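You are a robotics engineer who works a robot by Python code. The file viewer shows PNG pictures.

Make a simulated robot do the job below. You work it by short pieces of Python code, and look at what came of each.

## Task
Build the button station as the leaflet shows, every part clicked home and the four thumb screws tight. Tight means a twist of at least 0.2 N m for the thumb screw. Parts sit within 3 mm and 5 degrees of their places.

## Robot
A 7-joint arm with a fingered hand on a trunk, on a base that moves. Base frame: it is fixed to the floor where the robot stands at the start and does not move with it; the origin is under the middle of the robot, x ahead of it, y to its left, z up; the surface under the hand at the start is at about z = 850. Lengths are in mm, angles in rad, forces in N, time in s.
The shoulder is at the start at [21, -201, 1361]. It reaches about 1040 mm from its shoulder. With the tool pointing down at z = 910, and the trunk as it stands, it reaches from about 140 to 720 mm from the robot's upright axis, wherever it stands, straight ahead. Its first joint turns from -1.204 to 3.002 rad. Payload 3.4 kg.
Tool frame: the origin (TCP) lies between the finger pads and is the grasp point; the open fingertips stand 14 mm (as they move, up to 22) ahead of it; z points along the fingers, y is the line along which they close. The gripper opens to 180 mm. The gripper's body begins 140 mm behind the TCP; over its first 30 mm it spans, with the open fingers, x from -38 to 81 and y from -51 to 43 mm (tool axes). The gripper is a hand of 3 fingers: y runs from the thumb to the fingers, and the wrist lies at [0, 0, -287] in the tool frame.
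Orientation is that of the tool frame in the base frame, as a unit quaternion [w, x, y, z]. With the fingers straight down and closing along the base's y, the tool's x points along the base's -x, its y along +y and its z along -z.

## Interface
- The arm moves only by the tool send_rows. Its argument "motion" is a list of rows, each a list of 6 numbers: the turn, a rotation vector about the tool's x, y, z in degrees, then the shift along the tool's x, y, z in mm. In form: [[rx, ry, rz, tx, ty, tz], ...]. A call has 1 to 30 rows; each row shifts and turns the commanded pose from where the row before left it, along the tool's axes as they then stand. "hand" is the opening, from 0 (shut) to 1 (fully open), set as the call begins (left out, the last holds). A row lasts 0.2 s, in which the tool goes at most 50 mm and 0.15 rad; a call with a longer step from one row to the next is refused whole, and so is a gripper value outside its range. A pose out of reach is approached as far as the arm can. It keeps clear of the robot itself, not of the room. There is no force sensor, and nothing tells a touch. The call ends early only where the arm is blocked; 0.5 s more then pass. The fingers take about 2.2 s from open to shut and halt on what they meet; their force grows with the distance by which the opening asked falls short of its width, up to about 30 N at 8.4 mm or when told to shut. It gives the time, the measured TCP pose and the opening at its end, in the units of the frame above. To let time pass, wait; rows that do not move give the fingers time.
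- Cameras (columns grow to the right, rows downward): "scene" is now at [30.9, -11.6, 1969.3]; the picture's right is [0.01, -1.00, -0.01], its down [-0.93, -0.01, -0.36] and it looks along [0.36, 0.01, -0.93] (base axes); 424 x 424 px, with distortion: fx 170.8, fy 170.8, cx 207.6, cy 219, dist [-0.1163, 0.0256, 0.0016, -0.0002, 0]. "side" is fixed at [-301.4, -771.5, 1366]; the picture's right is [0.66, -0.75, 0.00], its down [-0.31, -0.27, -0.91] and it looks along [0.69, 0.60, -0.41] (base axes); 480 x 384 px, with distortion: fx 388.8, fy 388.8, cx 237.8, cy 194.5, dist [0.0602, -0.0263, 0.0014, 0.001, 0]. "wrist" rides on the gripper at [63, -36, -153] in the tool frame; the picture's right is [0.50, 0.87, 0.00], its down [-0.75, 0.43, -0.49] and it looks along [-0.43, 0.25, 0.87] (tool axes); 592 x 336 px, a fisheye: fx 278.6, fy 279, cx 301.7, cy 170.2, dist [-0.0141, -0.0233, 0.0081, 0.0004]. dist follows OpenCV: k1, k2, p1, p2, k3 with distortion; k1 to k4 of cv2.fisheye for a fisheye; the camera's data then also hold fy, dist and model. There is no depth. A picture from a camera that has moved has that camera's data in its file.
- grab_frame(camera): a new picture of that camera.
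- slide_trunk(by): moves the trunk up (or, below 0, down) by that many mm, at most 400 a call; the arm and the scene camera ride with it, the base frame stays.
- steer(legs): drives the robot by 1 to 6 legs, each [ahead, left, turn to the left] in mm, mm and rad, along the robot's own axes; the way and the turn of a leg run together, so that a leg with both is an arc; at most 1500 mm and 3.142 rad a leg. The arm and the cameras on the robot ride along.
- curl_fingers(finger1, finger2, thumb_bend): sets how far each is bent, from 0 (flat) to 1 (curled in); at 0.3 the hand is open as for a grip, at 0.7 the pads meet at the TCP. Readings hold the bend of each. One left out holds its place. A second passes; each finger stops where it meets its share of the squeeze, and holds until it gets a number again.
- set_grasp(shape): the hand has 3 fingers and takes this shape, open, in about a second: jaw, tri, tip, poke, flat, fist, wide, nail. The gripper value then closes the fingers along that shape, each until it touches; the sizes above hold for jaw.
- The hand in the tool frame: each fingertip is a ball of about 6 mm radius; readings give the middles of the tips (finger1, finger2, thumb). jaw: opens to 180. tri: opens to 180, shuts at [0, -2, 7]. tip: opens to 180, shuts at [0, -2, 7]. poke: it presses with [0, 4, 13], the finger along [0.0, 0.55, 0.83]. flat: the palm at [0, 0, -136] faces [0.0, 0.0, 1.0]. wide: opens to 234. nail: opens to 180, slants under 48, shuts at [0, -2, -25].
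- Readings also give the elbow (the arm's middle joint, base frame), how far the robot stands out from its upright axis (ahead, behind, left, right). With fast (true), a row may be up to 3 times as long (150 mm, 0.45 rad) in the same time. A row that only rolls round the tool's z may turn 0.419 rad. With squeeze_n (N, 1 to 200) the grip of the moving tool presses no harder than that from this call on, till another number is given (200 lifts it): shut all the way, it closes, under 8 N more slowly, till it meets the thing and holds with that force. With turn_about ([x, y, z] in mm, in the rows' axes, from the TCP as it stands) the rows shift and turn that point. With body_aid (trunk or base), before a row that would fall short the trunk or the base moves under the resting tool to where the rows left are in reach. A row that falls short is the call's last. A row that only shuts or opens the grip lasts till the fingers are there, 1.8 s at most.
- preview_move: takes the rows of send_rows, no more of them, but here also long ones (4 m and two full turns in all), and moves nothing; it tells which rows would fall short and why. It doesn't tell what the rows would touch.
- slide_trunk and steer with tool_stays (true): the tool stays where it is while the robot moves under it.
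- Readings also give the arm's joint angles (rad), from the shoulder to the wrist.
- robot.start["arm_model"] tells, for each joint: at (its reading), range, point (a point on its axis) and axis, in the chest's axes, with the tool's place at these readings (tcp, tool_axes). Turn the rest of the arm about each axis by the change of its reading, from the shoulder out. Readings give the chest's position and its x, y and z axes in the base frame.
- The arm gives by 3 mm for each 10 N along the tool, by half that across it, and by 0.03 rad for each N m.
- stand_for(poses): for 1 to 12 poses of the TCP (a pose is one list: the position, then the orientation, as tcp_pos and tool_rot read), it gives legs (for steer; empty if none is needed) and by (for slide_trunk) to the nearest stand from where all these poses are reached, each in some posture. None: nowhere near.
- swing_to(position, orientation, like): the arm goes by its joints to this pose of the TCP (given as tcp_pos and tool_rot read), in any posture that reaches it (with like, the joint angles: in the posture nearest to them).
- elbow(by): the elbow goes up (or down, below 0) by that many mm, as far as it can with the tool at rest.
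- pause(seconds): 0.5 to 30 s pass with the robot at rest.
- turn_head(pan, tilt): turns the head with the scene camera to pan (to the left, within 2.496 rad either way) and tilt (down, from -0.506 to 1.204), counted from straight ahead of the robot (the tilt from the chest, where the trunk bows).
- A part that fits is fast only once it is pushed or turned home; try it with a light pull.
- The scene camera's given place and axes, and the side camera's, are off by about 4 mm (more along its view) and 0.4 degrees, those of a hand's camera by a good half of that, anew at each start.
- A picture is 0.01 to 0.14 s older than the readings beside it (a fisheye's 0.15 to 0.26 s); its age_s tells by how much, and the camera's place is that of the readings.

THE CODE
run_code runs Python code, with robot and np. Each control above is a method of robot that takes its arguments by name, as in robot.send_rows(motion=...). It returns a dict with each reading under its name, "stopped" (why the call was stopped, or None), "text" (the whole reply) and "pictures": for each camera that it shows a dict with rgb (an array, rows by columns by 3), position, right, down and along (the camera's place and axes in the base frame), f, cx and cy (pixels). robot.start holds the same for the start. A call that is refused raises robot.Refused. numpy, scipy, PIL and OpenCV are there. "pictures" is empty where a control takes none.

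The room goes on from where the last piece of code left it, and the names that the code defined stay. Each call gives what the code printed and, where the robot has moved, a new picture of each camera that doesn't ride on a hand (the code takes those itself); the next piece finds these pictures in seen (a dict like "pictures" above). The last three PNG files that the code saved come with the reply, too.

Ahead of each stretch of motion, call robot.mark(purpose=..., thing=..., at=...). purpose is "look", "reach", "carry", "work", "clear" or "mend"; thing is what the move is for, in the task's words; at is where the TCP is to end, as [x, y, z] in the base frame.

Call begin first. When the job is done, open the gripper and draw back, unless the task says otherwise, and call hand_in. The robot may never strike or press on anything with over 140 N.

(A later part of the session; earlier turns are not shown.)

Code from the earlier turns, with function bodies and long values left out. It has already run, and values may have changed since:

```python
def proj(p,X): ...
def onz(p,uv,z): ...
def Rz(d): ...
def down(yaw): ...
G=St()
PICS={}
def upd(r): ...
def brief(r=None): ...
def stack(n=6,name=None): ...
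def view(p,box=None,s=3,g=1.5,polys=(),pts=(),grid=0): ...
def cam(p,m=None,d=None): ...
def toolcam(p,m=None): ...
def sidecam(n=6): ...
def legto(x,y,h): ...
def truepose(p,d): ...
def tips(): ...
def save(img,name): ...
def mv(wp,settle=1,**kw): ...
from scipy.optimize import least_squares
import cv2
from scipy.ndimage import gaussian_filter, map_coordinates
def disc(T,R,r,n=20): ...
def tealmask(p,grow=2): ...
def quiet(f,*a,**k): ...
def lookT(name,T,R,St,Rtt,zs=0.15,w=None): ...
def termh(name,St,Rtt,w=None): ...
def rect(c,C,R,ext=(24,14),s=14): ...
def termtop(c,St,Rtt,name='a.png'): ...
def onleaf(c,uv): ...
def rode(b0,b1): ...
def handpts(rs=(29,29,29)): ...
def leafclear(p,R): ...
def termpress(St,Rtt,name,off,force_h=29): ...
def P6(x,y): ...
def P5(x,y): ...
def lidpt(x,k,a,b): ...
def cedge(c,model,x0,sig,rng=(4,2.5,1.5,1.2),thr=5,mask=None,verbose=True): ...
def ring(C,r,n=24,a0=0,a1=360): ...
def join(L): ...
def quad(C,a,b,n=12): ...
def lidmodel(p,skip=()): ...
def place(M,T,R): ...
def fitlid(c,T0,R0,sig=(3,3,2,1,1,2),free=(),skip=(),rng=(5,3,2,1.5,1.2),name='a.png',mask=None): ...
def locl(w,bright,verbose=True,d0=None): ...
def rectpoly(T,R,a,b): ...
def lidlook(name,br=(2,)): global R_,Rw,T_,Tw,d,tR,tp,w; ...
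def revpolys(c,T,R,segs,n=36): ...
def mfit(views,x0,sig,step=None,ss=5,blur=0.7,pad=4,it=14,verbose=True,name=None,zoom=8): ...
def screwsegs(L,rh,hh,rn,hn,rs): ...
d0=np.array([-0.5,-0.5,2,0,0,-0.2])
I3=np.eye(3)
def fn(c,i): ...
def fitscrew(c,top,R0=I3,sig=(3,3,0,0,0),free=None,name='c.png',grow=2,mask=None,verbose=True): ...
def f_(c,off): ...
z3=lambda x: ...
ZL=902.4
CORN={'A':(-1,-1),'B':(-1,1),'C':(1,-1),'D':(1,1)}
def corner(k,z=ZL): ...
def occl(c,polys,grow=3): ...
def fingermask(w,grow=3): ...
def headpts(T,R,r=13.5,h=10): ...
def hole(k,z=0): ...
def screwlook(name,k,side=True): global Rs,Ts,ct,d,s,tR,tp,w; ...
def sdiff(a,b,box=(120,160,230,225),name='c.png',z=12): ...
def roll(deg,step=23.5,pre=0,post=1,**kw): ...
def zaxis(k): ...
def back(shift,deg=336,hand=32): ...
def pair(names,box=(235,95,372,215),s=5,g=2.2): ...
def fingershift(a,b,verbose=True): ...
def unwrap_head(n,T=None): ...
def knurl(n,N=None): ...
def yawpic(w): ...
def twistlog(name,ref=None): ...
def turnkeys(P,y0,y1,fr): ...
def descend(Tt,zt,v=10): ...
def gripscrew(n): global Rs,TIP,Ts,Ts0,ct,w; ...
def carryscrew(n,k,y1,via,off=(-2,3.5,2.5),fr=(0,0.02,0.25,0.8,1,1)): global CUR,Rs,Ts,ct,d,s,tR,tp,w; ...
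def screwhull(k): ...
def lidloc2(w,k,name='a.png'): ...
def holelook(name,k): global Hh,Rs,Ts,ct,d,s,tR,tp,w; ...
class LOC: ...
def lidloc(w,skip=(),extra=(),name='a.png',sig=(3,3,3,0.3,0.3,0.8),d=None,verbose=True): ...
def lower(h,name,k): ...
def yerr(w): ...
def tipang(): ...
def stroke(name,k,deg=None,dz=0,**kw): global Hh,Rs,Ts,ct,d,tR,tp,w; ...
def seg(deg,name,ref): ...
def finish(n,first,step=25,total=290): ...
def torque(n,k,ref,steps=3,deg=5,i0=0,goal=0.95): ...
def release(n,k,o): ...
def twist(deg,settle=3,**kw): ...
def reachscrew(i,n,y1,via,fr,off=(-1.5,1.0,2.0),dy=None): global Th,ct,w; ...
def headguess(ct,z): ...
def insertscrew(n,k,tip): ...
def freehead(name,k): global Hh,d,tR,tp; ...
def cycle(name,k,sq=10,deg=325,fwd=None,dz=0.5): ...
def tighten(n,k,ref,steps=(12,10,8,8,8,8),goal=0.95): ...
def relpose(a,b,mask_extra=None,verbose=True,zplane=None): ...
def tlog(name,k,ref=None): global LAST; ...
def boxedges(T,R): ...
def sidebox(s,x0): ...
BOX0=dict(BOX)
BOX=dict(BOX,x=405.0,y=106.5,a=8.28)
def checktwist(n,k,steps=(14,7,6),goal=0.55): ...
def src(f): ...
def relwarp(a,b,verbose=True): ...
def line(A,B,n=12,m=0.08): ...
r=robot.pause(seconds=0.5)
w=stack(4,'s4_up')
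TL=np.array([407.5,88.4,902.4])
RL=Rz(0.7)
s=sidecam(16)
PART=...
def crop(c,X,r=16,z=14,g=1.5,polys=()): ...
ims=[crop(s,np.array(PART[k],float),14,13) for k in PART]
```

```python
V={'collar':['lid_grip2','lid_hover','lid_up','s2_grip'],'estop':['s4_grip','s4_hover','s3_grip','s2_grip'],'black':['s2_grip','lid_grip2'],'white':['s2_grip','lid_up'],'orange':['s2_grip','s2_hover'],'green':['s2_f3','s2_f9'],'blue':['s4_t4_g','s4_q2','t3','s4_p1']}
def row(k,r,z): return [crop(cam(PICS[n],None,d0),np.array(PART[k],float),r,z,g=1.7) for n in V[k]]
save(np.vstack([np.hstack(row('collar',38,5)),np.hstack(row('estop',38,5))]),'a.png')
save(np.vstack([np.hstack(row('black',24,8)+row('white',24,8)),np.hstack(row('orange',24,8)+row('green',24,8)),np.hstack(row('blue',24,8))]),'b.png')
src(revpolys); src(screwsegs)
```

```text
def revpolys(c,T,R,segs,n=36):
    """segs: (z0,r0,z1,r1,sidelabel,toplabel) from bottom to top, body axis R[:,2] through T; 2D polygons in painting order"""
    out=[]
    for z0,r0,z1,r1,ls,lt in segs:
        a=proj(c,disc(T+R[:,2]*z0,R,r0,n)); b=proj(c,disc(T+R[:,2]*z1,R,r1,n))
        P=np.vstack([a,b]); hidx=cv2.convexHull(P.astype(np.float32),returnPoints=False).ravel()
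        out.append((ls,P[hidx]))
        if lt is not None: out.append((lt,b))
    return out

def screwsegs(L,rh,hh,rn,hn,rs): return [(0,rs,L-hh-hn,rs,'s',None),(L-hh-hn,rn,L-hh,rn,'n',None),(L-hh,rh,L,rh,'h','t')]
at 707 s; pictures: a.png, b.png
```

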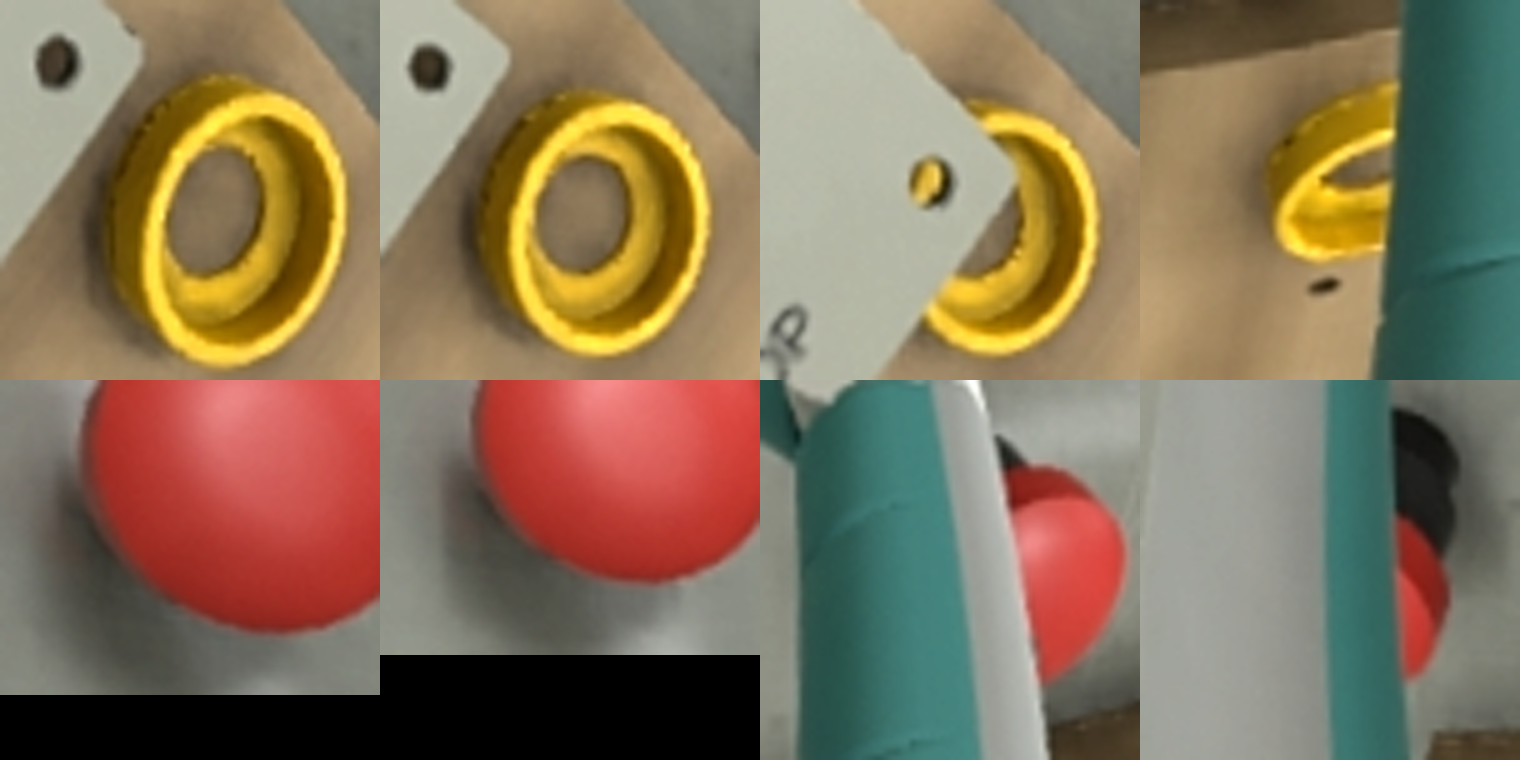

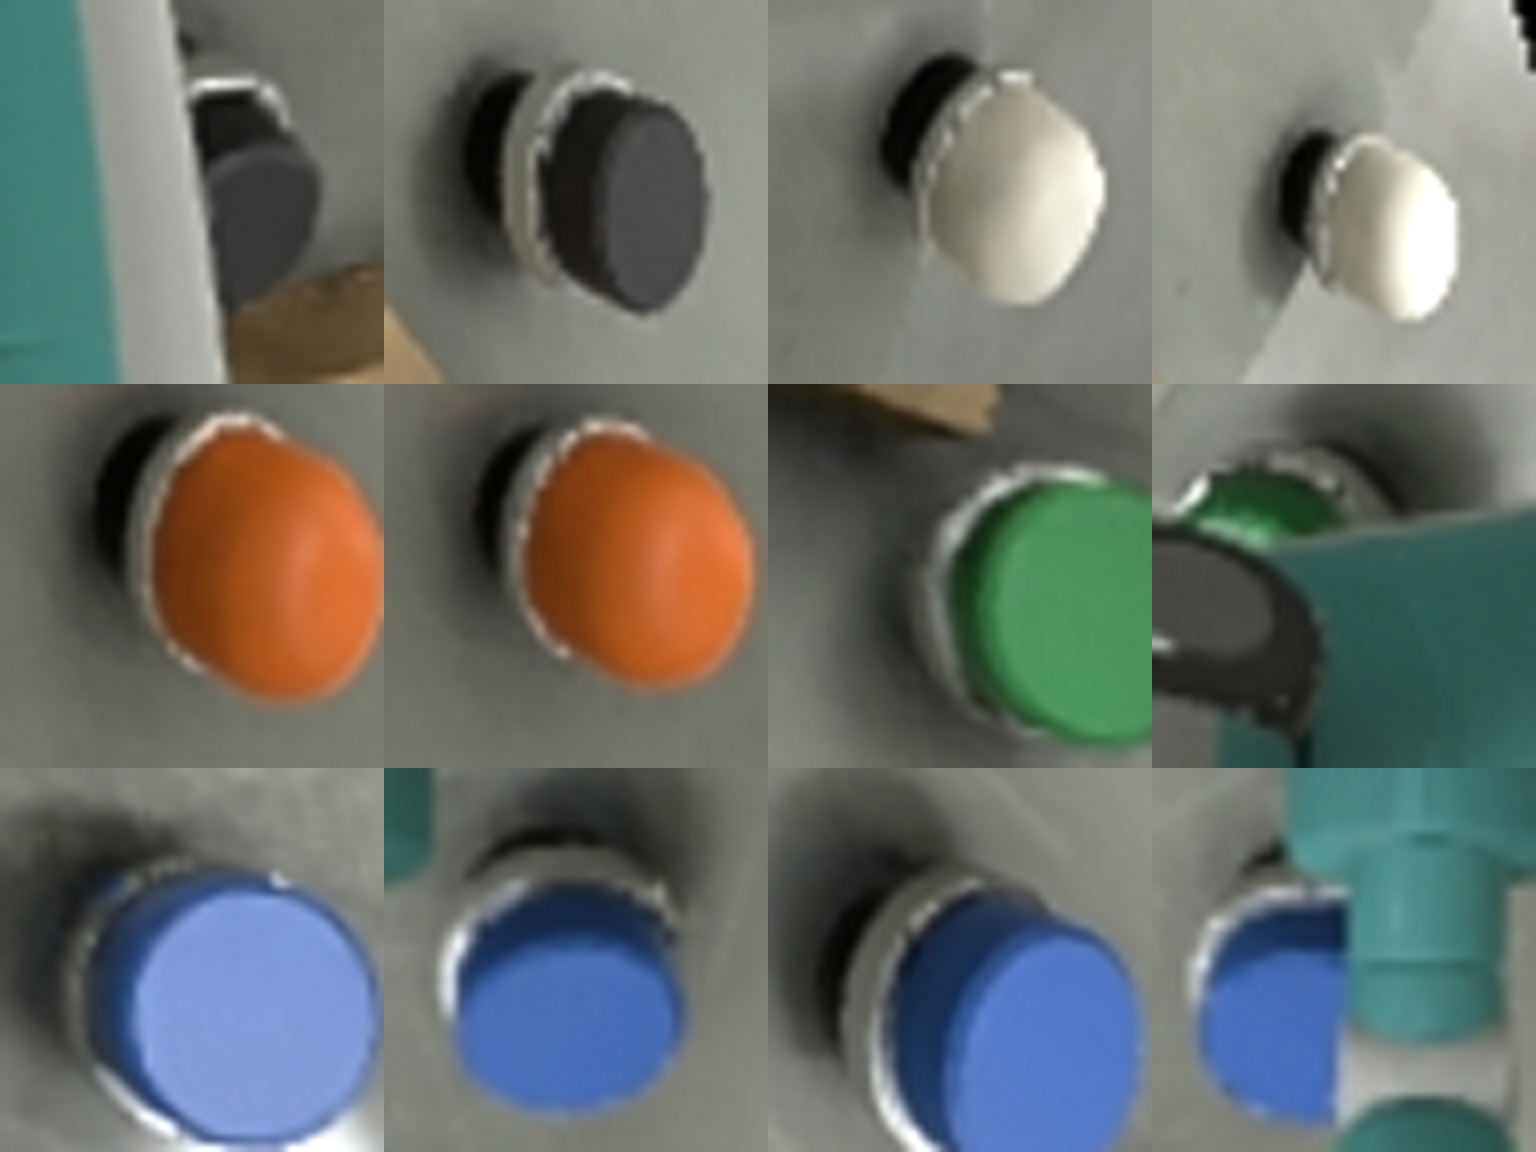

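```python
def btnsegs(rs,hs,rb,hb,rc,H): return [(0,rs,hs,rs,'s',None),(hs,rb,hb,rb,'b','bt'),(hb,rc,H-0.8,rc,'c',None),(H-0.8,rc-0.8,H,rc-0.8,'t',None)]
def lampsegs(rs,hs,rb,hb,rc,hc,H):
    a=np.radians([0,18,36,54,72,88]); e=0.8; rr=rc*np.cos(a)**e; zz=hc+(H-hc)*np.sin(a)**e
    return [(0,rs,hs,rs,'s',None),(hs,rb,hb,rb,'b','bt'),(hb,rc,hc,rc,'c',None)]+[(zz[i],rr[i],zz[i+1],rr[i+1],'c',None) for i in range(5)]
def essegs(rs,hs,rb,hb,rm,hm,H):
    a=np.radians([0,20,40,60,85]); rr=rm*np.cos(a); zz=hm+(H-hm)*np.sin(a)
    return [(0,rs,hs,rs,'s',None),(hs,rb,hb,rb,'s',None),(hb,rm,hm,rm,'c','t')]+[(zz[i],rr[i],zz[i+1],rr[i+1],'t',None) for i in range(4)]
def clip2(P,Q):
    a,I=cv2.intersectConvexConvex(P.astype(np.float32),Q.astype(np.float32))
    return I[:,0].astype(float) if I is not None and len(I)>2 else P[:3]*0+P.mean(0)+np.eye(3)[:,:2]*1e-3
def collarpolys(c,T,R,ro,H,ri,hf,rh):
    o=revpolys(c,T,R,[(0,ro,H,ro,'o','rim')]); A=proj(c,disc(T+R[:,2]*H,R,ri,36)); F=proj(c,disc(T+R[:,2]*hf,R,ri,36)); Hh_=proj(c,disc(T+R[:,2]*hf,R,rh,36)); H0=proj(c,disc(T,R,rh,36))
    return o+[('in',A),('fl',clip2(A,F)),('hw',clip2(A,Hh_)),('hole',clip2(clip2(A,Hh_),H0))]
def partpolys(kind,c,T,R,D):
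    if kind=='collar': return collarpolys(c,T,R,*D)
    return revpolys(c,T,R,dict(btn=btnsegs,lamp=lampsegs,estop=essegs)[kind](*D))
KIND=dict(collar='collar',estop='estop',black='btn',green='btn',blue='btn',white='lamp',orange='lamp')
DIM=dict(collar=[22,12,18,3,11.3],estop=[11,14,14,32,20,40,46],btn=[11,11,14.3,17,12.7,28],lamp=[11,11,14.3,15,13,26,34])
ZB={k:852.4 for k in KIND}; ZB['collar']=871.8
def colorpos(k,c):
    """rough start: place from a coarse search over x,y"""
    return None
def fitpart(k,names,xy,free=2.0,name=None,side=True,it=20,masks=None):
    kind=KIND[k]; D0=np.array(DIM[kind],float); nd=len(D0); views=[]
    if side: views.append((s,lambda x:partpolys(kind,s,np.r_[x[:2],ZB[k]],I3,x[2:2+nd]),None))
    for i,n in enumerate(names):
        c=cam(PICS[n],None,d0); m=tealmask(c,2) if k not in('green','blue') else None
        if masks and n in masks: m=masks[n]
        views.append((c,lambda x,c=c,i=i:partpolys(kind,c,np.r_[x[:2],ZB[k]]+x[2+nd+3*i:5+nd+3*i],I3,x[2:2+nd]),m))
    x0=np.r_[xy,D0,np.zeros(3*len(names))]; sig=np.r_[8,8,[free]*nd,[2,2,1.2]*len(names)]
    x=mfit(views,x0,np.r_[8,8,[0]*nd,[3,3,0]*len(names)],it=12,verbose=False,blur=0.8)
    x1=x.copy(); x1[2+nd:]=x[2+nd:]
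    x=mfit(views,x1,sig,it=it,verbose=False,name=name,blur=0.7)
    print(k,'xy',x[:2].round(1),'dims',x[2:2+nd].round(1),'view offsets',x[2+nd:].round(1).reshape(-1,3).tolist())
    return x
# rough places from the foot of each part in the side view
def footxy(k,px):
    u=proj(s,np.array(PART[k],float))[0]; x0,y0=int(round(u[0]))-14,int(round(u[1]))-14
    return onz(s,np.array([x0+px[0]/13-0.5,y0+px[1]/13-0.5]),px[2])[:2]
XY=dict(collar=footxy('collar',(172,187,883.8)),estop=footxy('estop',(558-364,155,894)),black=footxy('black',(938-728,138,880.4)),white=footxy('white',(1270-1092,165,879)),orange=footxy('orange',(186,535-364,879)),green=footxy('green',(548-364,520-364,880.4)),blue=footxy('blue',(923-728,515-364,880.4)))
print({k:v.round(1) for k,v in XY.items()})
x=fitpart('collar',['lid_grip2','lid_hover'],XY['collar'],name='a.png'); xc=x
x=fitpart('blue',['t3','s4_q2','s4_t4_g'],XY['blue'],name='b.png'); xbl=x
x=fitpart('orange',['s2_grip','s2_hover'],XY['orange'],name='c.png',free=3); xo=x
```

```text
{'collar': array([ 384.1, -335.5]), 'estop': array([ 586.7, -452.5]), 'black': array([ 329.9, -411.6]), 'white': array([ 209. , -429.1]), 'orange': array([ 273.7, -507.7]), 'green': array([231.5, -69.7]), 'blue': array([569.4, -27.4])}
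collar xy [ 383.4 -335.2] dims [22.9 13.9 19.6  4.3 11.6] view offsets [[2.7, 0.2, 2.6], [-1.4, 0.5, -1.9]]
blue xy [571.7 -24.9] dims [10.4 10.8 14.3 17.6 12.6 26.9] view offsets [[-1.8, -2.1, 1.5], [-0.7, 1.8, 0.8], [-1.5, -4.9, -2.0]]
orange xy [ 278.2 -505.7] dims [10.7 10.3 14.3 14.3 13.  21.8 33. ] view offsets [[0.1, -0.7, 1.2], [-5.1, 1.7, -1.7]]
at 707 s; pictures: a.png, b.png, c.png
```

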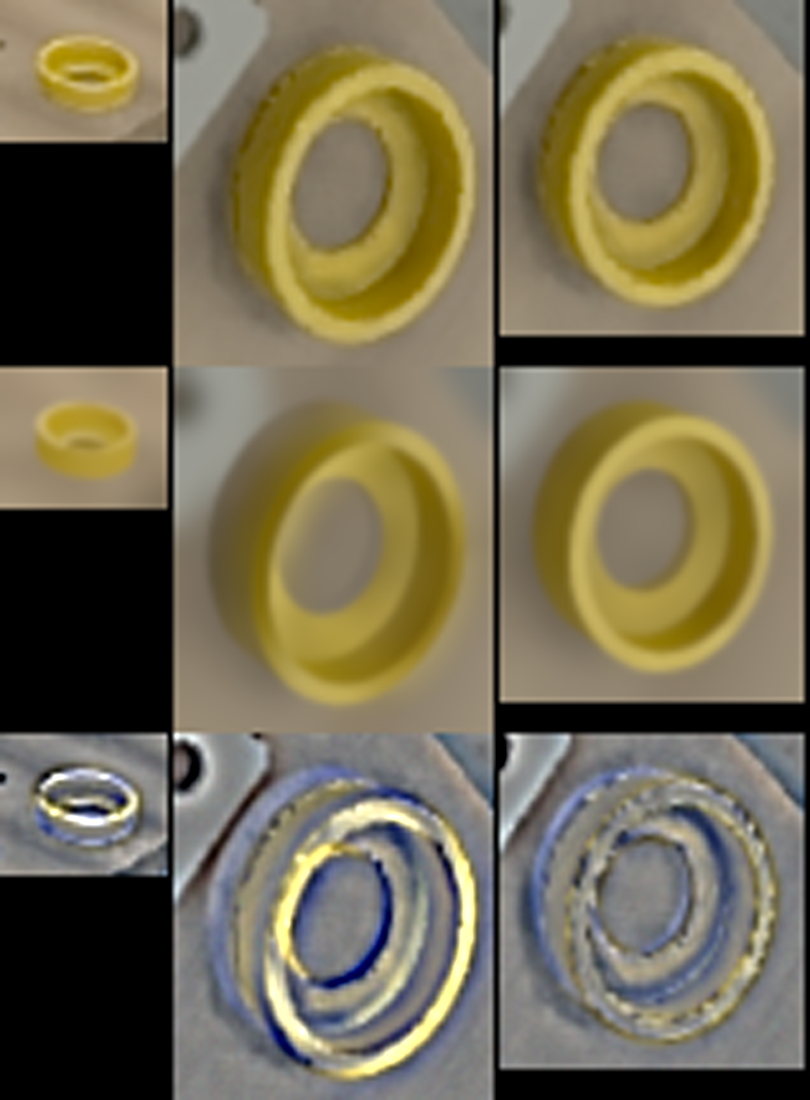

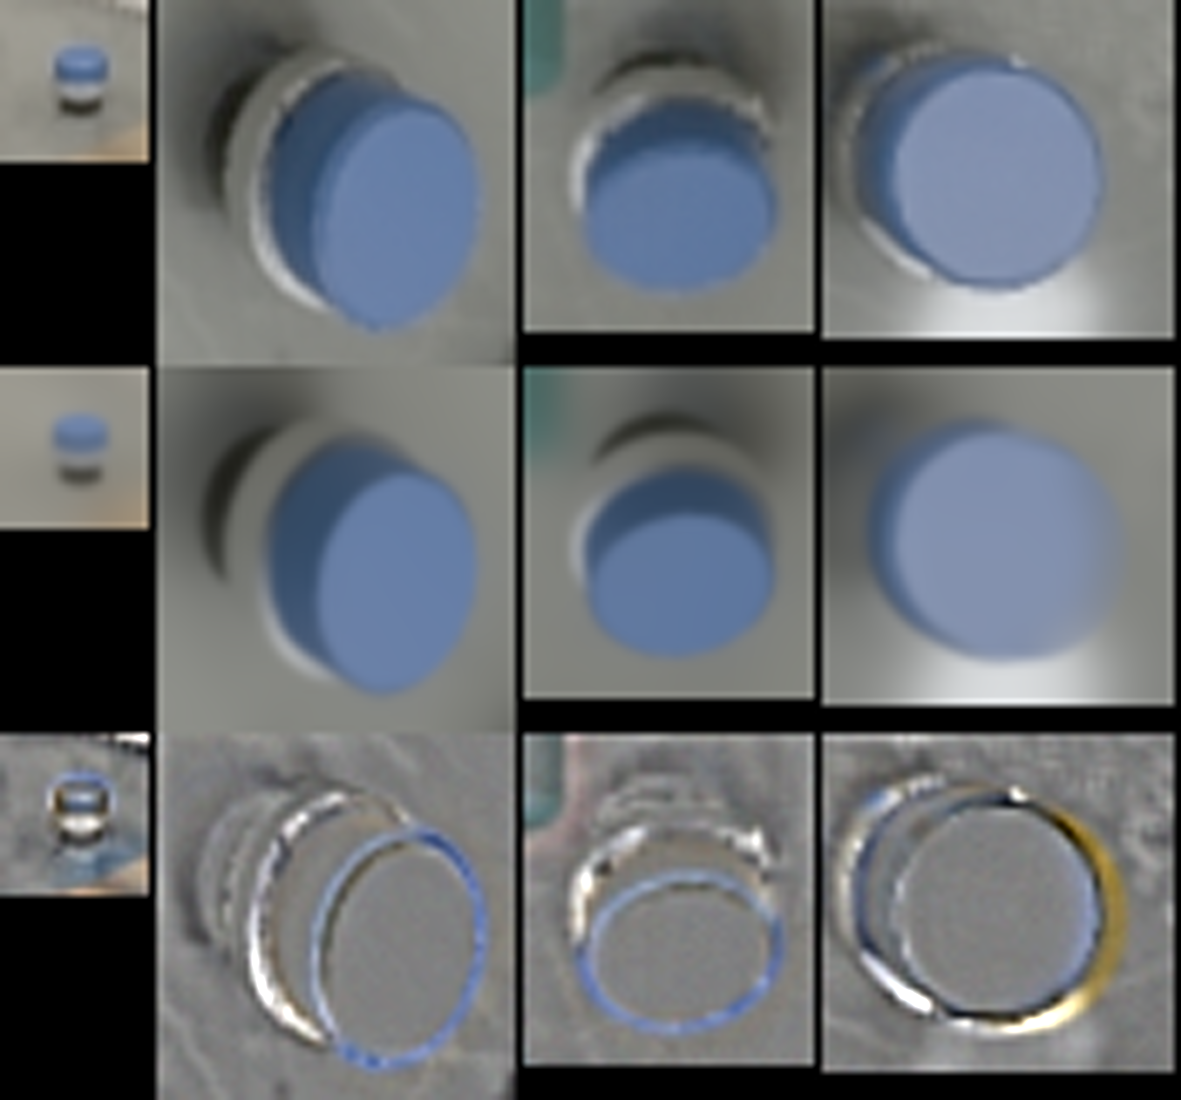

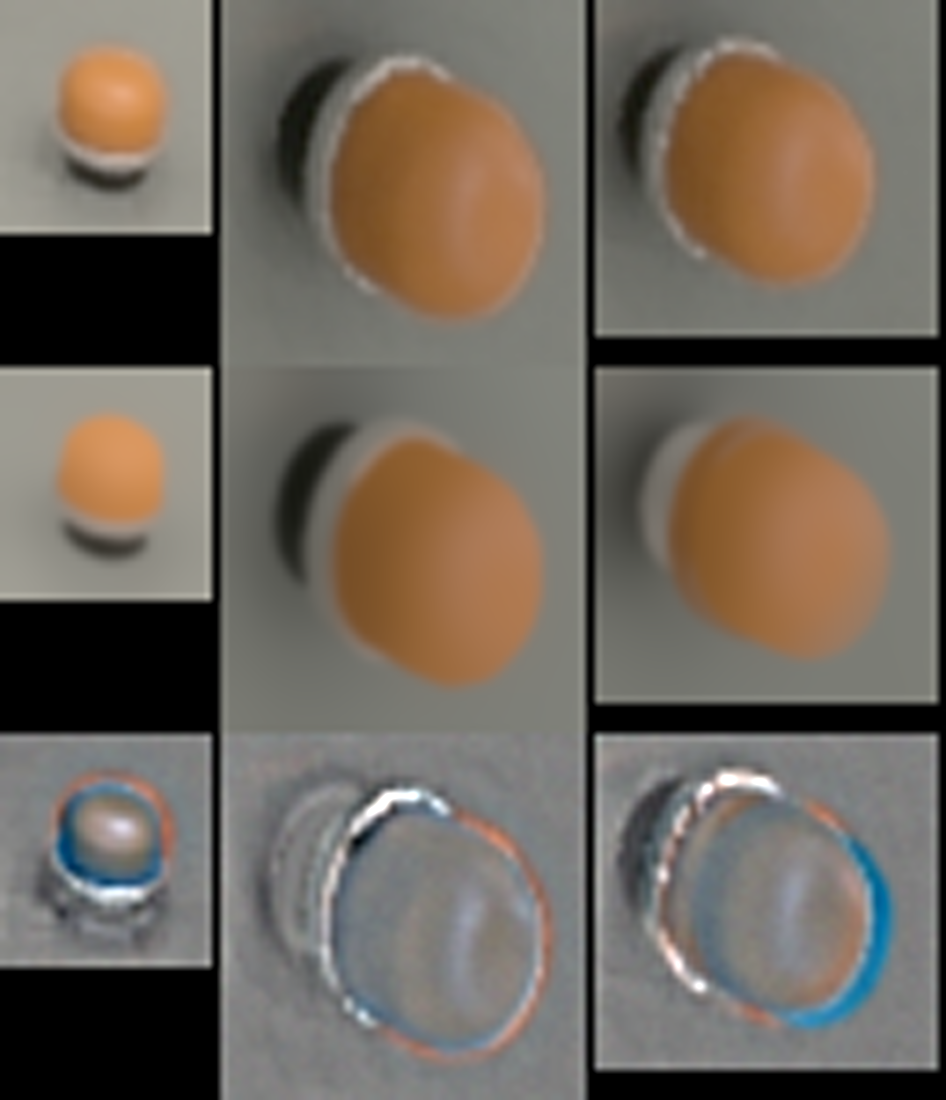

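```python
def coarse(c,fn,rng=8,step=2.0,mask=None):
    """fn(dx,dy)->polys; grid search with one colour per label"""
    uv=np.vstack([P for a in(-rng,rng) for b in(-rng,rng) for l,P in fn(a,b)]); a0=np.maximum(np.floor(uv.min(0)-2).astype(int),0); b0=np.minimum(np.ceil(uv.max(0)+2).astype(int),c['rgb'].shape[1::-1])
    I=np.sqrt(c['rgb'][a0[1]:b0[1],a0[0]:b0[0]].astype(float)); m=I.mean(-1,keepdims=True); I=np.concatenate([0.6*m,1.5*(I-m)],-1)
    M=np.ones(I.shape[:2],bool) if mask is None else ~mask[a0[1]:b0[1],a0[0]:b0[0]]; labs=sorted(set(l for l,P in fn(0,0))); Iv=I[M]
    def cost(dx,dy):
        L=np.zeros(I.shape[:2],np.uint8)
        for l,P in fn(dx,dy): cv2.fillPoly(L,[np.round((P-a0)*16).astype(np.int32)],labs.index(l)+1,shift=4)
        Lv=L[M]; n=np.bincount(Lv,minlength=len(labs)+1)+1e-9
        return -sum((np.bincount(Lv,Iv[:,j],len(labs)+1)**2/n).sum() for j in range(4))
    g=np.arange(-rng,rng+0.01,step); b=min(((cost(a,b),a,b) for a in g for b in g))
    g=np.arange(-step,step+0.01,step/3); b=min(((cost(b[1]+u,b[2]+v),b[1]+u,b[2]+v) for u in g for v in g))
    return np.array(b[1:])
def fitpart(k,names,xy,free=2.0,name=None,it=20):
    kind=KIND[k]; D0=np.array(DIM[kind],float); nd=len(D0); offs=[]
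    xy=xy+coarse(s,lambda a,b:partpolys(kind,s,np.r_[xy+[a,b],ZB[k]],I3,D0),rng=6)
    views=[(s,lambda x:partpolys(kind,s,np.r_[x[:2],ZB[k]],I3,x[2:2+nd]),None)]
    for i,n in enumerate(names):
        c=cam(PICS[n],None,d0); m=fingermask(PICS[n],2) if k not in('green','blue') else None
        if k=='estop':
            I=c['rgb'].astype(float); m&=~(I[...,0]>1.6*I[...,1])
        o=coarse(c,lambda a,b:partpolys(kind,c,np.r_[xy+[a,b],ZB[k]],I3,D0),rng=10,mask=m); offs+=[o[0],o[1],0]
        views.append((c,lambda x,c=c,i=i:partpolys(kind,c,np.r_[x[:2],ZB[k]]+x[2+nd+3*i:5+nd+3*i],I3,x[2:2+nd]),m))
    x=mfit(views,np.r_[xy,D0,offs],np.r_[8,8,[free]*nd,[4,4,1.2]*len(names)],it=it,verbose=False,name=name,blur=0.7)
    O=x[2+nd:].reshape(-1,3); print(k,'side xy',x[:2].round(1),'dims',x[2:2+nd].round(1),'wrist xy',(O[:,:2]+x[:2]).round(1).tolist(),O[:,2].round(1))
    return x
DIM.update(collar=[22.7,13.3,19.2,4,11.6],btn=[10.8,11,14.3,17.5,12.8,27],lamp=[10.8,10.5,14.3,14.3,13.2,23,33.5])
FIT={}
FIT['collar']=fitpart('collar',['lid_grip2','lid_hover'],XY['collar'],name='a.png')
FIT['estop']=fitpart('estop',['s4_grip','s4_hover','s3_grip','s2_grip'],XY['estop'],name='b.png',free=3)
FIT['blue']=fitpart('blue',['t3','s4_q2','s4_t4_g'],XY['blue'])
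FIT['green']=fitpart('green',['s2_f3','s2_f7'],XY['green'])
FIT['black']=fitpart('black',['lid_grip2','lid_up'],XY['black'])
FIT['orange']=fitpart('orange',['s2_grip','s2_hover'],XY['orange'],name='c.png')
FIT['white']=fitpart('white',['s2_grip','s2_hover'],XY['white'])
```

```text
collar side xy [ 383.7 -335.3] dims [23.  12.9 19.5  2.7 11.6] wrist xy [[380.5, -336.2], [381.8, -334.7]] [ 0.8 -1. ]
estop side xy [ 591.2 -450.9] dims [10.3 13.4 14.1 32.4 18.9 41.4 45.4] wrist xy [[589.9, -450.9], [590.9, -449.8], [589.2, -449.6], [590.0, -451.6]] [-0.9  0.6 -0.4 -0. ]
blue side xy [572.4 -24.6] dims [10.8 10.7 14.6 17.5 12.9 26.7] wrist xy [[570.3, -27.9], [571.6, -24.0], [570.0, -25.8]] [ 0.7 -0.1 -0.5]
green side xy [232.3 -67.2] dims [10.6 11.1 14.3 17.  12.9 26.8] wrist xy [[228.7, -62.7], [232.3, -67.5]] [0.5 0.2]
black side xy [ 333.2 -409.7] dims [10.8 11.5 14.6 17.4 12.7 28.1] wrist xy [[330.1, -410.6], [331.0, -408.7]] [-0.7 -0.4]
orange side xy [ 278.4 -505.6] dims [10.9 10.2 14.3 14.1 13.2 22.9 33.4] wrist xy [[277.0, -505.9], [278.5, -505.9]] [-0.1 -0.6]
white side xy [ 211.8 -426.9] dims [10.6 10.4 14.1 11.9 12.9 24.3 33.6] wrist xy [[211.8, -426.9], [213.4, -427.5]] [-0.  -0.5]
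at 707 s; pictures: a.png, b.png, c.png
```

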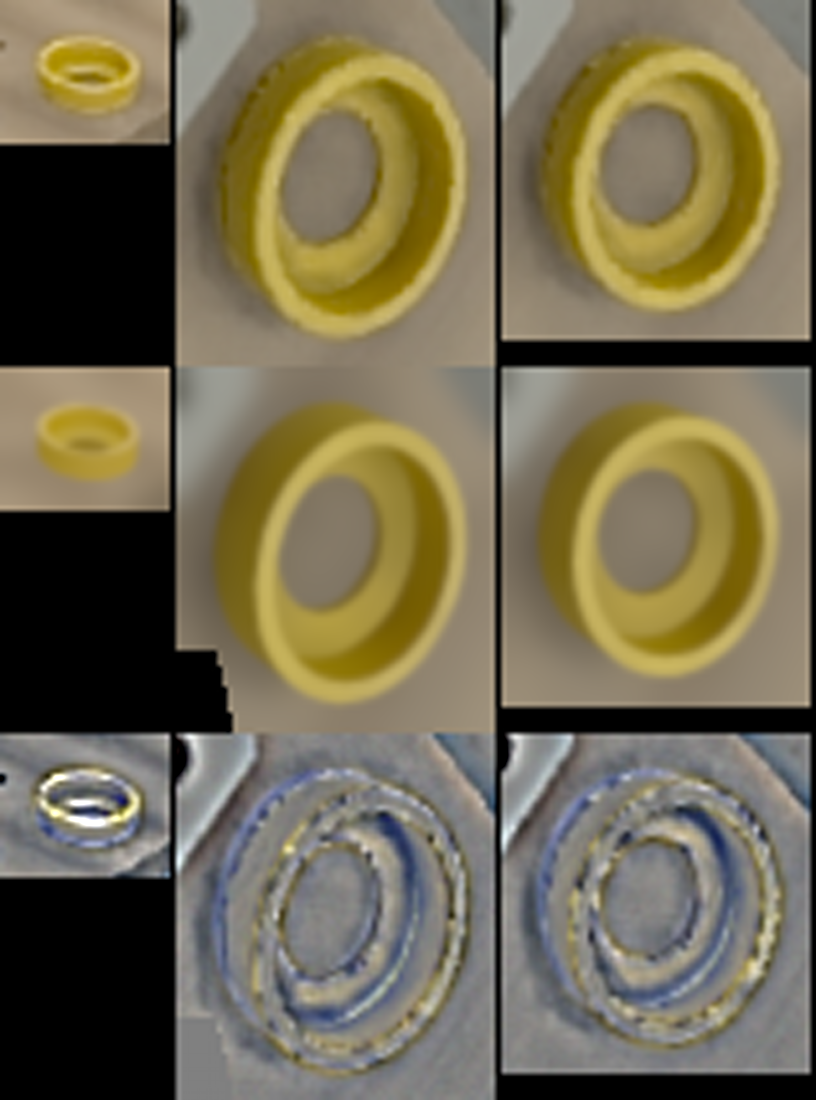

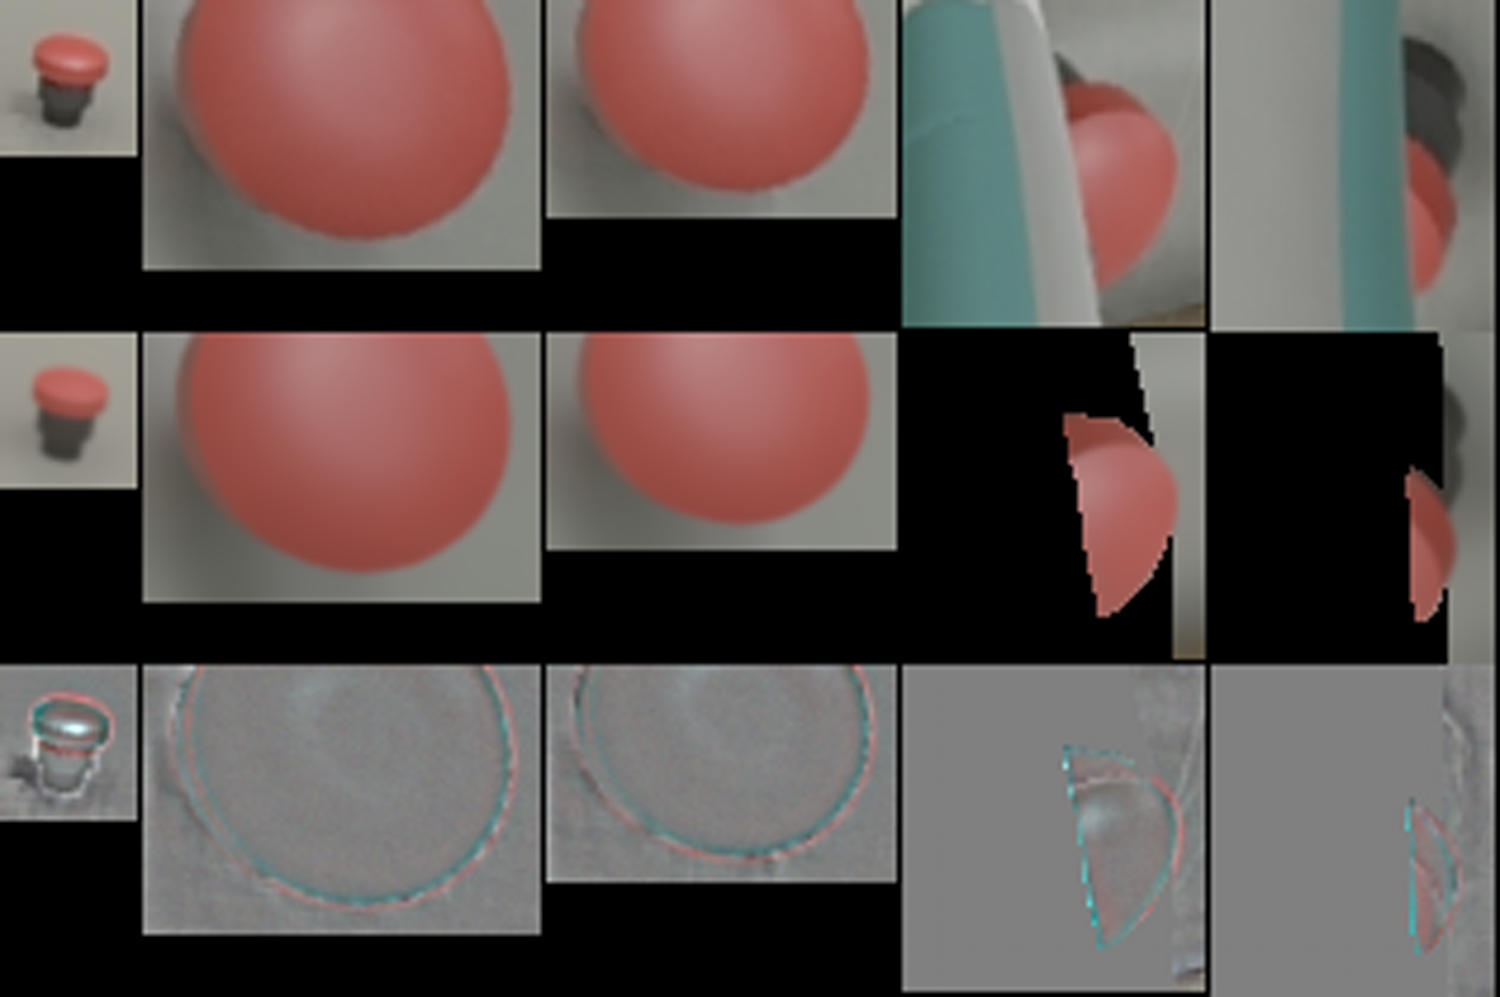

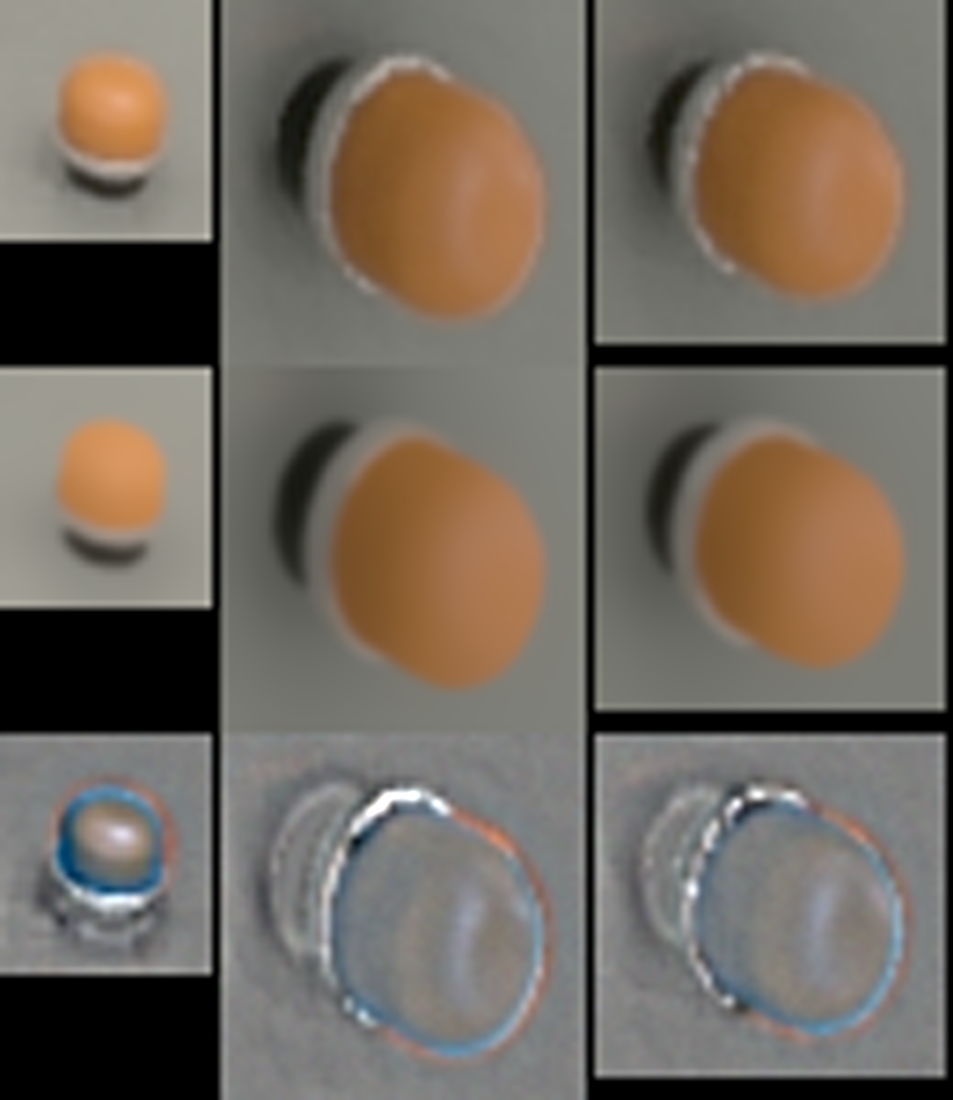

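```python
POS=dict(collar=(382,-335.5),estop=(590.3,-450.4),blue=(571,-25),green=(232,-67),black=(331.5,-409.6),orange=(277.8,-505.8),white=(212.3,-427))
DIM.update(collar=[23,13,19.5,2.8,11.6],estop=[10.9,13.4,14.1,32.4,19,41.4,45.4],btn=[10.9,10.8,14.4,17.4,12.9,26.8],lamp=[10.9,10.5,14.3,14.1,13.2,23,33.5])
FA=(30,150,270)
def fingerballs(tipsT,p):
    phi,s0,s1,rb,off,rl=p; out=[]
    for t,a in zip(tipsT,FA):
        er=np.array([np.cos(np.radians(a)),np.sin(np.radians(a)),0]); ax=er*np.sin(np.radians(phi))-np.array([0,0,np.cos(np.radians(phi))]); nn=er*np.cos(np.radians(phi))+np.array([0,0,np.sin(np.radians(phi))])
        out.append([(np.array(t,float),6.)]+[(t+ax*u+nn*off,rb) for u in np.linspace(s0,s1,4)]+[(t+ax*u+nn*off,rl) for u in np.arange(s1+6,62,4)])
    return out
def ballpoly(c,X,r):
    v=X-c['position']; v/=np.linalg.norm(v); a=np.cross(v,[1,0.3,0.1]); a/=np.linalg.norm(a); return disc(X,np.c_[a,np.cross(v,a),v],r,24)
w=PICS['s4b_rel']; ct=toolcam(w); TM=gaussian_filter(tealmask(ct,0).astype(float),0.7)
box=(215,90,390,240); 
def sil(p,ss=4):
    m=np.zeros(((box[3]-box[1])*ss,(box[2]-box[0])*ss),np.uint8)
    for F in fingerballs(w['tips'],p):
        Ps=[(proj(ct,ballpoly(ct,X,r))-box[:2]+.5)*ss-.5 for X,r in F]
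        for i,j in [(0,1)]+[(1,4),(5,len(Ps)-1)]: cv2.fillConvexPoly(m,cv2.convexHull(np.round(np.vstack([Ps[i],Ps[j]])*16).astype(np.int32)),1,shift=4)
    return gaussian_filter(m.reshape(-1,ss,box[2]-box[0],ss).mean((1,3)),0.7)
r_=least_squares(lambda p:(sil(p)-TM[box[1]:box[3],box[0]:box[2]]).ravel(),[45,5,14,10,0.5,6.5],diff_step=None,x_scale=[5,1,1,1,1,1],jac=lambda p:np.stack([(sil(p+d)-sil(p-d)).ravel()/(2*np.abs(d).sum()) for d in np.diag([2,.7,.7,.4,.4,.4])],1),loss='soft_l1',f_scale=0.3,max_nfev=25)
FP=r_.x; print(FP.round(1))
save(view(ct,box,s=8,g=1.8,polys=[ballpoly(ct,X,r) for F in fingerballs(w['tips'],FP) for X,r in F]),'a.png')
```

```text
[23.4  5.7 17.4 11.3  5.1  4.8]
at 707 s; pictures: a.png
```

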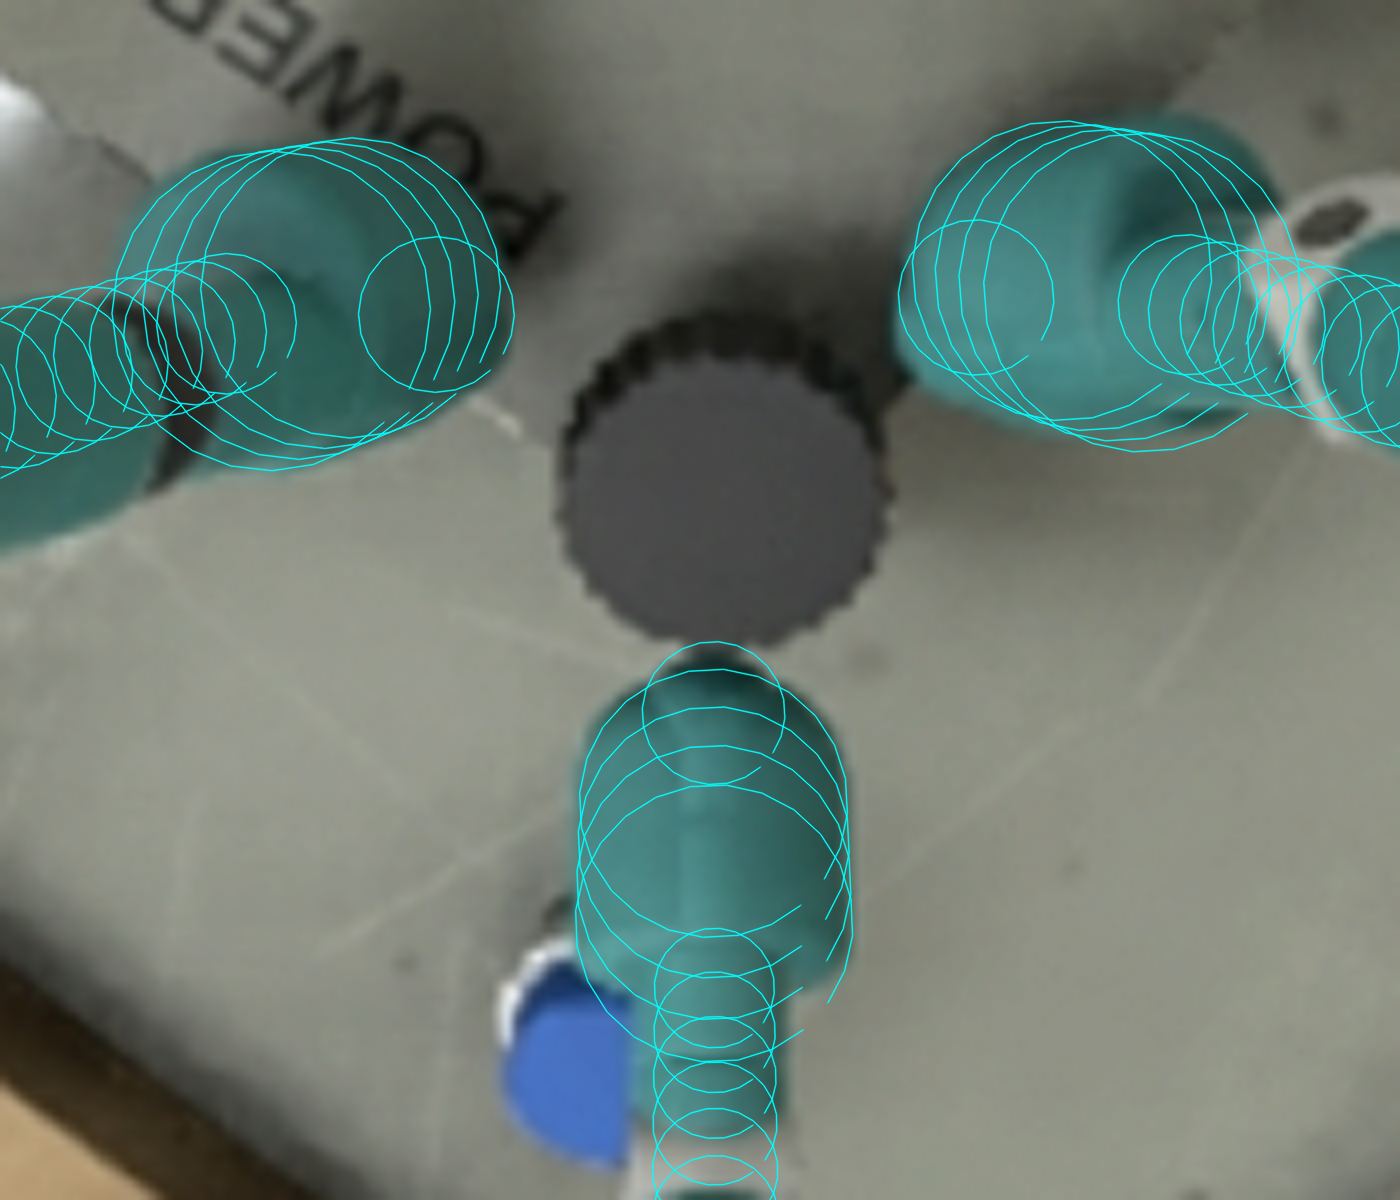

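```python
FP2=[27,5.7,17.4,11.5,5.1,7.0]
SLOT=dict(collar=(-1,-1),estop=(-1,-1),orange=(0,-1),white=(1,-1),black=(-1,1),blue=(0,1),green=(1,1))
def slot(k,z=0): return TL+RL@np.array([SLOT[k][0]*57.8,SLOT[k][1]*36.0,z])
SEAT=dict(collar=0,estop=2.8-13.4,orange=-10.5,white=-10.5,black=-10.8,blue=-10.8,green=-10.8)   # foot above the lid when home
HT={k:DIM[KIND[k]][1] if k=='collar' else DIM[KIND[k]][-1] for k in KIND}
RG=dict(collar=23,estop=19,btn=12.9,lamp=13.2)
ZG=dict(collar=3.0,estop=-1.5,btn=2.3,lamp=-6.5)     # tool z of the part's top in the grip
def cyls(placed):
    C=[(hole(k)[:2],12.5,ZL,ZL+20) for k in 'ABCD']
    for k in placed:
        p=slot(k)[:2]
        C+=dict(collar=[(p,23,ZL,ZL+13)],estop=[(p,19,ZL+21,ZL+34)],lamp=[(p,14,ZL,ZL+21)],btn=[(p,14,ZL,ZL+16)])[KIND[k]]
    return C
def dist(X,C,handle=True):
    d=[np.hypot(max(np.linalg.norm(X[:2]-p)-r,0),max(X[2]-z1,z0-X[2],0)) for p,r,z0,z1 in C]
    if handle: q=(X-TL)@RL; d.append(np.linalg.norm(np.maximum(np.abs(q-[0,0,10])-[27,5.5,10],0)))
    return min(d)
def clearance(P,psi,r,C,handle=True):
    R=down(psi); T=[(r+6)*np.array([np.cos(np.radians(a)),np.sin(np.radians(a)),0])+[0,0,7] for a in FA]
    return min(dist(P+R@X,C,handle)-rr for F in fingerballs(T,FP2) for X,rr in F[1:9])
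def table(k,placed,extra=3.5):
    P=slot(k,SEAT[k]+HT[k]+ZG[KIND[k]]); C=cyls([j for j in placed if not(k=='estop' and j=='collar')])
    print(k,'after',placed,'bulb above lid',round(P[2]-14.4-ZL,1)); print('   ',{a:round(clearance(P,a,RG[KIND[k]]+extra,C)) for a in range(-120,0,10)})
table('collar',[])
table('estop',['collar']); table('orange',['collar']); table('white',['collar','orange']); table('estop',['collar','orange','white']); table('orange',['collar','estop']); table('orange',['collar','estop','white']); table('white',['collar'])
far=['collar','estop','orange','white']
table('black',far); table('blue',far); table('green',far); table('blue',far+['black']); table('green',far+['black','blue']); table('black',far+['blue'])
```

```text
collar after [] bulb above lid 1.6
    {-120: -3, -110: -9, -100: -9, -90: -3, -80: 4, -70: -1, -60: -8, -50: -12, -40: -11, -30: -6, -20: 1, -10: 4}
estop after ['collar'] bulb above lid 18.9
    {-120: 4, -110: 1, -100: 1, -90: 4, -80: 9, -70: 5, -60: 1, -50: 0, -40: 0, -30: 2, -20: 6, -10: 9}
orange after ['collar'] bulb above lid 2.1
    {-120: 0, -110: -4, -100: -7, -90: -10, -80: -12, -70: -12, -60: -12, -50: -12, -40: -12, -30: -10, -20: -7, -10: -3}
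white after ['collar', 'orange'] bulb above lid 2.1
    {-120: 1, -110: 2, -100: -1, -90: -3, -80: -3, -70: -4, -60: -2, -50: 2, -40: 7, -30: 2, -20: -2, -10: -2}
estop after ['collar', 'orange', 'white'] bulb above lid 18.9
    {-120: 4, -110: 1, -100: 1, -90: 4, -80: 9, -70: 5, -60: 1, -50: 0, -40: 0, -30: 0, -20: 1, -10: 4}
orange after ['collar', 'estop'] bulb above lid 2.1
    {-120: 0, -110: -4, -100: -7, -90: -10, -80: -12, -70: -12, -60: -12, -50: -12, -40: -12, -30: -10, -20: -7, -10: -3}
orange after ['collar', 'estop', 'white'] bulb above lid 2.1
    {-120: 0, -110: -4, -100: -7, -90: -10, -80: -12, -70: -12, -60: -12, -50: -12, -40: -12, -30: -10, -20: -7, -10: -3}
white after ['collar'] bulb above lid 2.1
    {-120: 1, -110: 7, -100: 5, -90: 0, -80: -3, -70: -4, -60: -2, -50: 2, -40: 7, -30: 2, -20: -2, -10: -2}
black after ['collar', 'estop', 'orange', 'white'] bulb above lid 3.9
    {-120: -1, -110: 3, -100: 8, -90: 3, -80: -1, -70: -2, -60: 2, -50: 7, -40: 5, -30: 1, -20: -2, -10: -3}
blue after ['collar', 'estop', 'orange', 'white'] bulb above lid 3.9
    {-120: -12, -110: -12, -100: -11, -90: -10, -80: -6, -70: -3, -60: 2, -50: -2, -40: -6, -30: -9, -20: -10, -10: -12}
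green after ['collar', 'estop', 'orange', 'white'] bulb above lid 3.9
    {-120: -1, -110: -3, -100: -3, -90: 0, -80: 5, -70: 8, -60: 3, -50: -1, -40: -1, -30: 2, -20: 8, -10: 3}
blue after ['collar', 'estop', 'orange', 'white', 'black'] bulb above lid 3.9
    {-120: -12, -110: -12, -100: -11, -90: -10, -80: -6, -70: -3, -60: 2, -50: -2, -40: -6, -30: -9, -20: -10, -10: -12}
green after ['collar', 'estop', 'orange', 'white', 'black', 'blue'] bulb above lid 3.9
    {-120: -1, -110: -3, -100: -3, -90: 0, -80: 1, -70: 4, -60: 3, -50: -1, -40: -1, -30: 2, -20: 8, -10: 3}
black after ['collar', 'estop', 'orange', 'white', 'blue'] bulb above lid 3.9
    {-120: -1, -110: 3, -100: 8, -90: 3, -80: -1, -70: -2, -60: 2, -50: 5, -40: 2, -30: 0, -20: -2, -10: -3}
at 707 s; pictures: none, as the robot has not moved
```

```python
w=PICS['s4_up']; e0=G.mp-G.p
sk=[('c',*CORN[j]) for j in 'ABCD']
def lidpose(w,placed=(),extra=(),name='a.png',skip=(),verbose=True):
    tp_,tR_=truepose(w,np.r_[w['cmd'][0]+LOC.off-w['tcp'],0,0,0])
    ex=[(screwhull(j)-tp_)@tR_ for j in 'ABCD']+[(np.vstack([disc(slot(k,z),I3,(23.5 if k=='collar' else 19.5 if k=='estop' else 15)) for z in (0,SEAT[k]+HT[k])])-tp_)@tR_ for k in placed]+list(extra)
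    f=lidloc if verbose else (lambda *a,**k:quiet(lidloc,*a,**k))
    return f(w,skip=sk+[SLOT[k] for k in placed]+list(skip),extra=ex,name=name)
d=lidpose(w,name=None); print('before',LOC.off,LOC.rot,d)
b0=np.array(G.r['robot x, y, heading'],float); leg=legto(-66,-54,0); print(b0,leg)
robot.mark(purpose='reach',thing='yellow collar',at=[382,-335,888])
r=robot.steer(legs=[leg]); upd(r); b1=np.array(r['robot x, y, heading'],float); rode(b0,b1); print(r['stopped'],b1,G.p,G.mp,e0)
G.p=G.mp-e0; brief()
w=stack(6,'B2'); d=lidpose(w); print('after',LOC.off,LOC.rot,d)
```

```text
lidloc good 158 of 172 tries 1
before [-3.58  0.35  4.42] [0.15 0.   0.4 ] [-1.38  0.09  2.27  0.25  0.01  0.52]
[  14.6  -127.9    -0.01] [-80.89517013287478, 73.57720586624625, 0.008]
None [-65.2  -47.8    0.01] [431.96 131.74 961.64] [431.  126.1 963. ] [-1.75  1.14  2.46]
t 708.8 stop None tcp [431.  126.1 963. ] err [-1.75  1.14  2.46] rot err deg [0.03 0.32 0.08] w 7.9 q [ 0.85 -0.09 -1.19  1.46  0.78 -1.83  1.52]
lidloc good 124 of 143 tries 1
after [-5.19 -1.42  4.34] [0.12 0.14 0.4 ] [-1.47 -2.75  0.52  0.2   0.23  0.48]
at 709 s; pictures: scene, side, a.png
```

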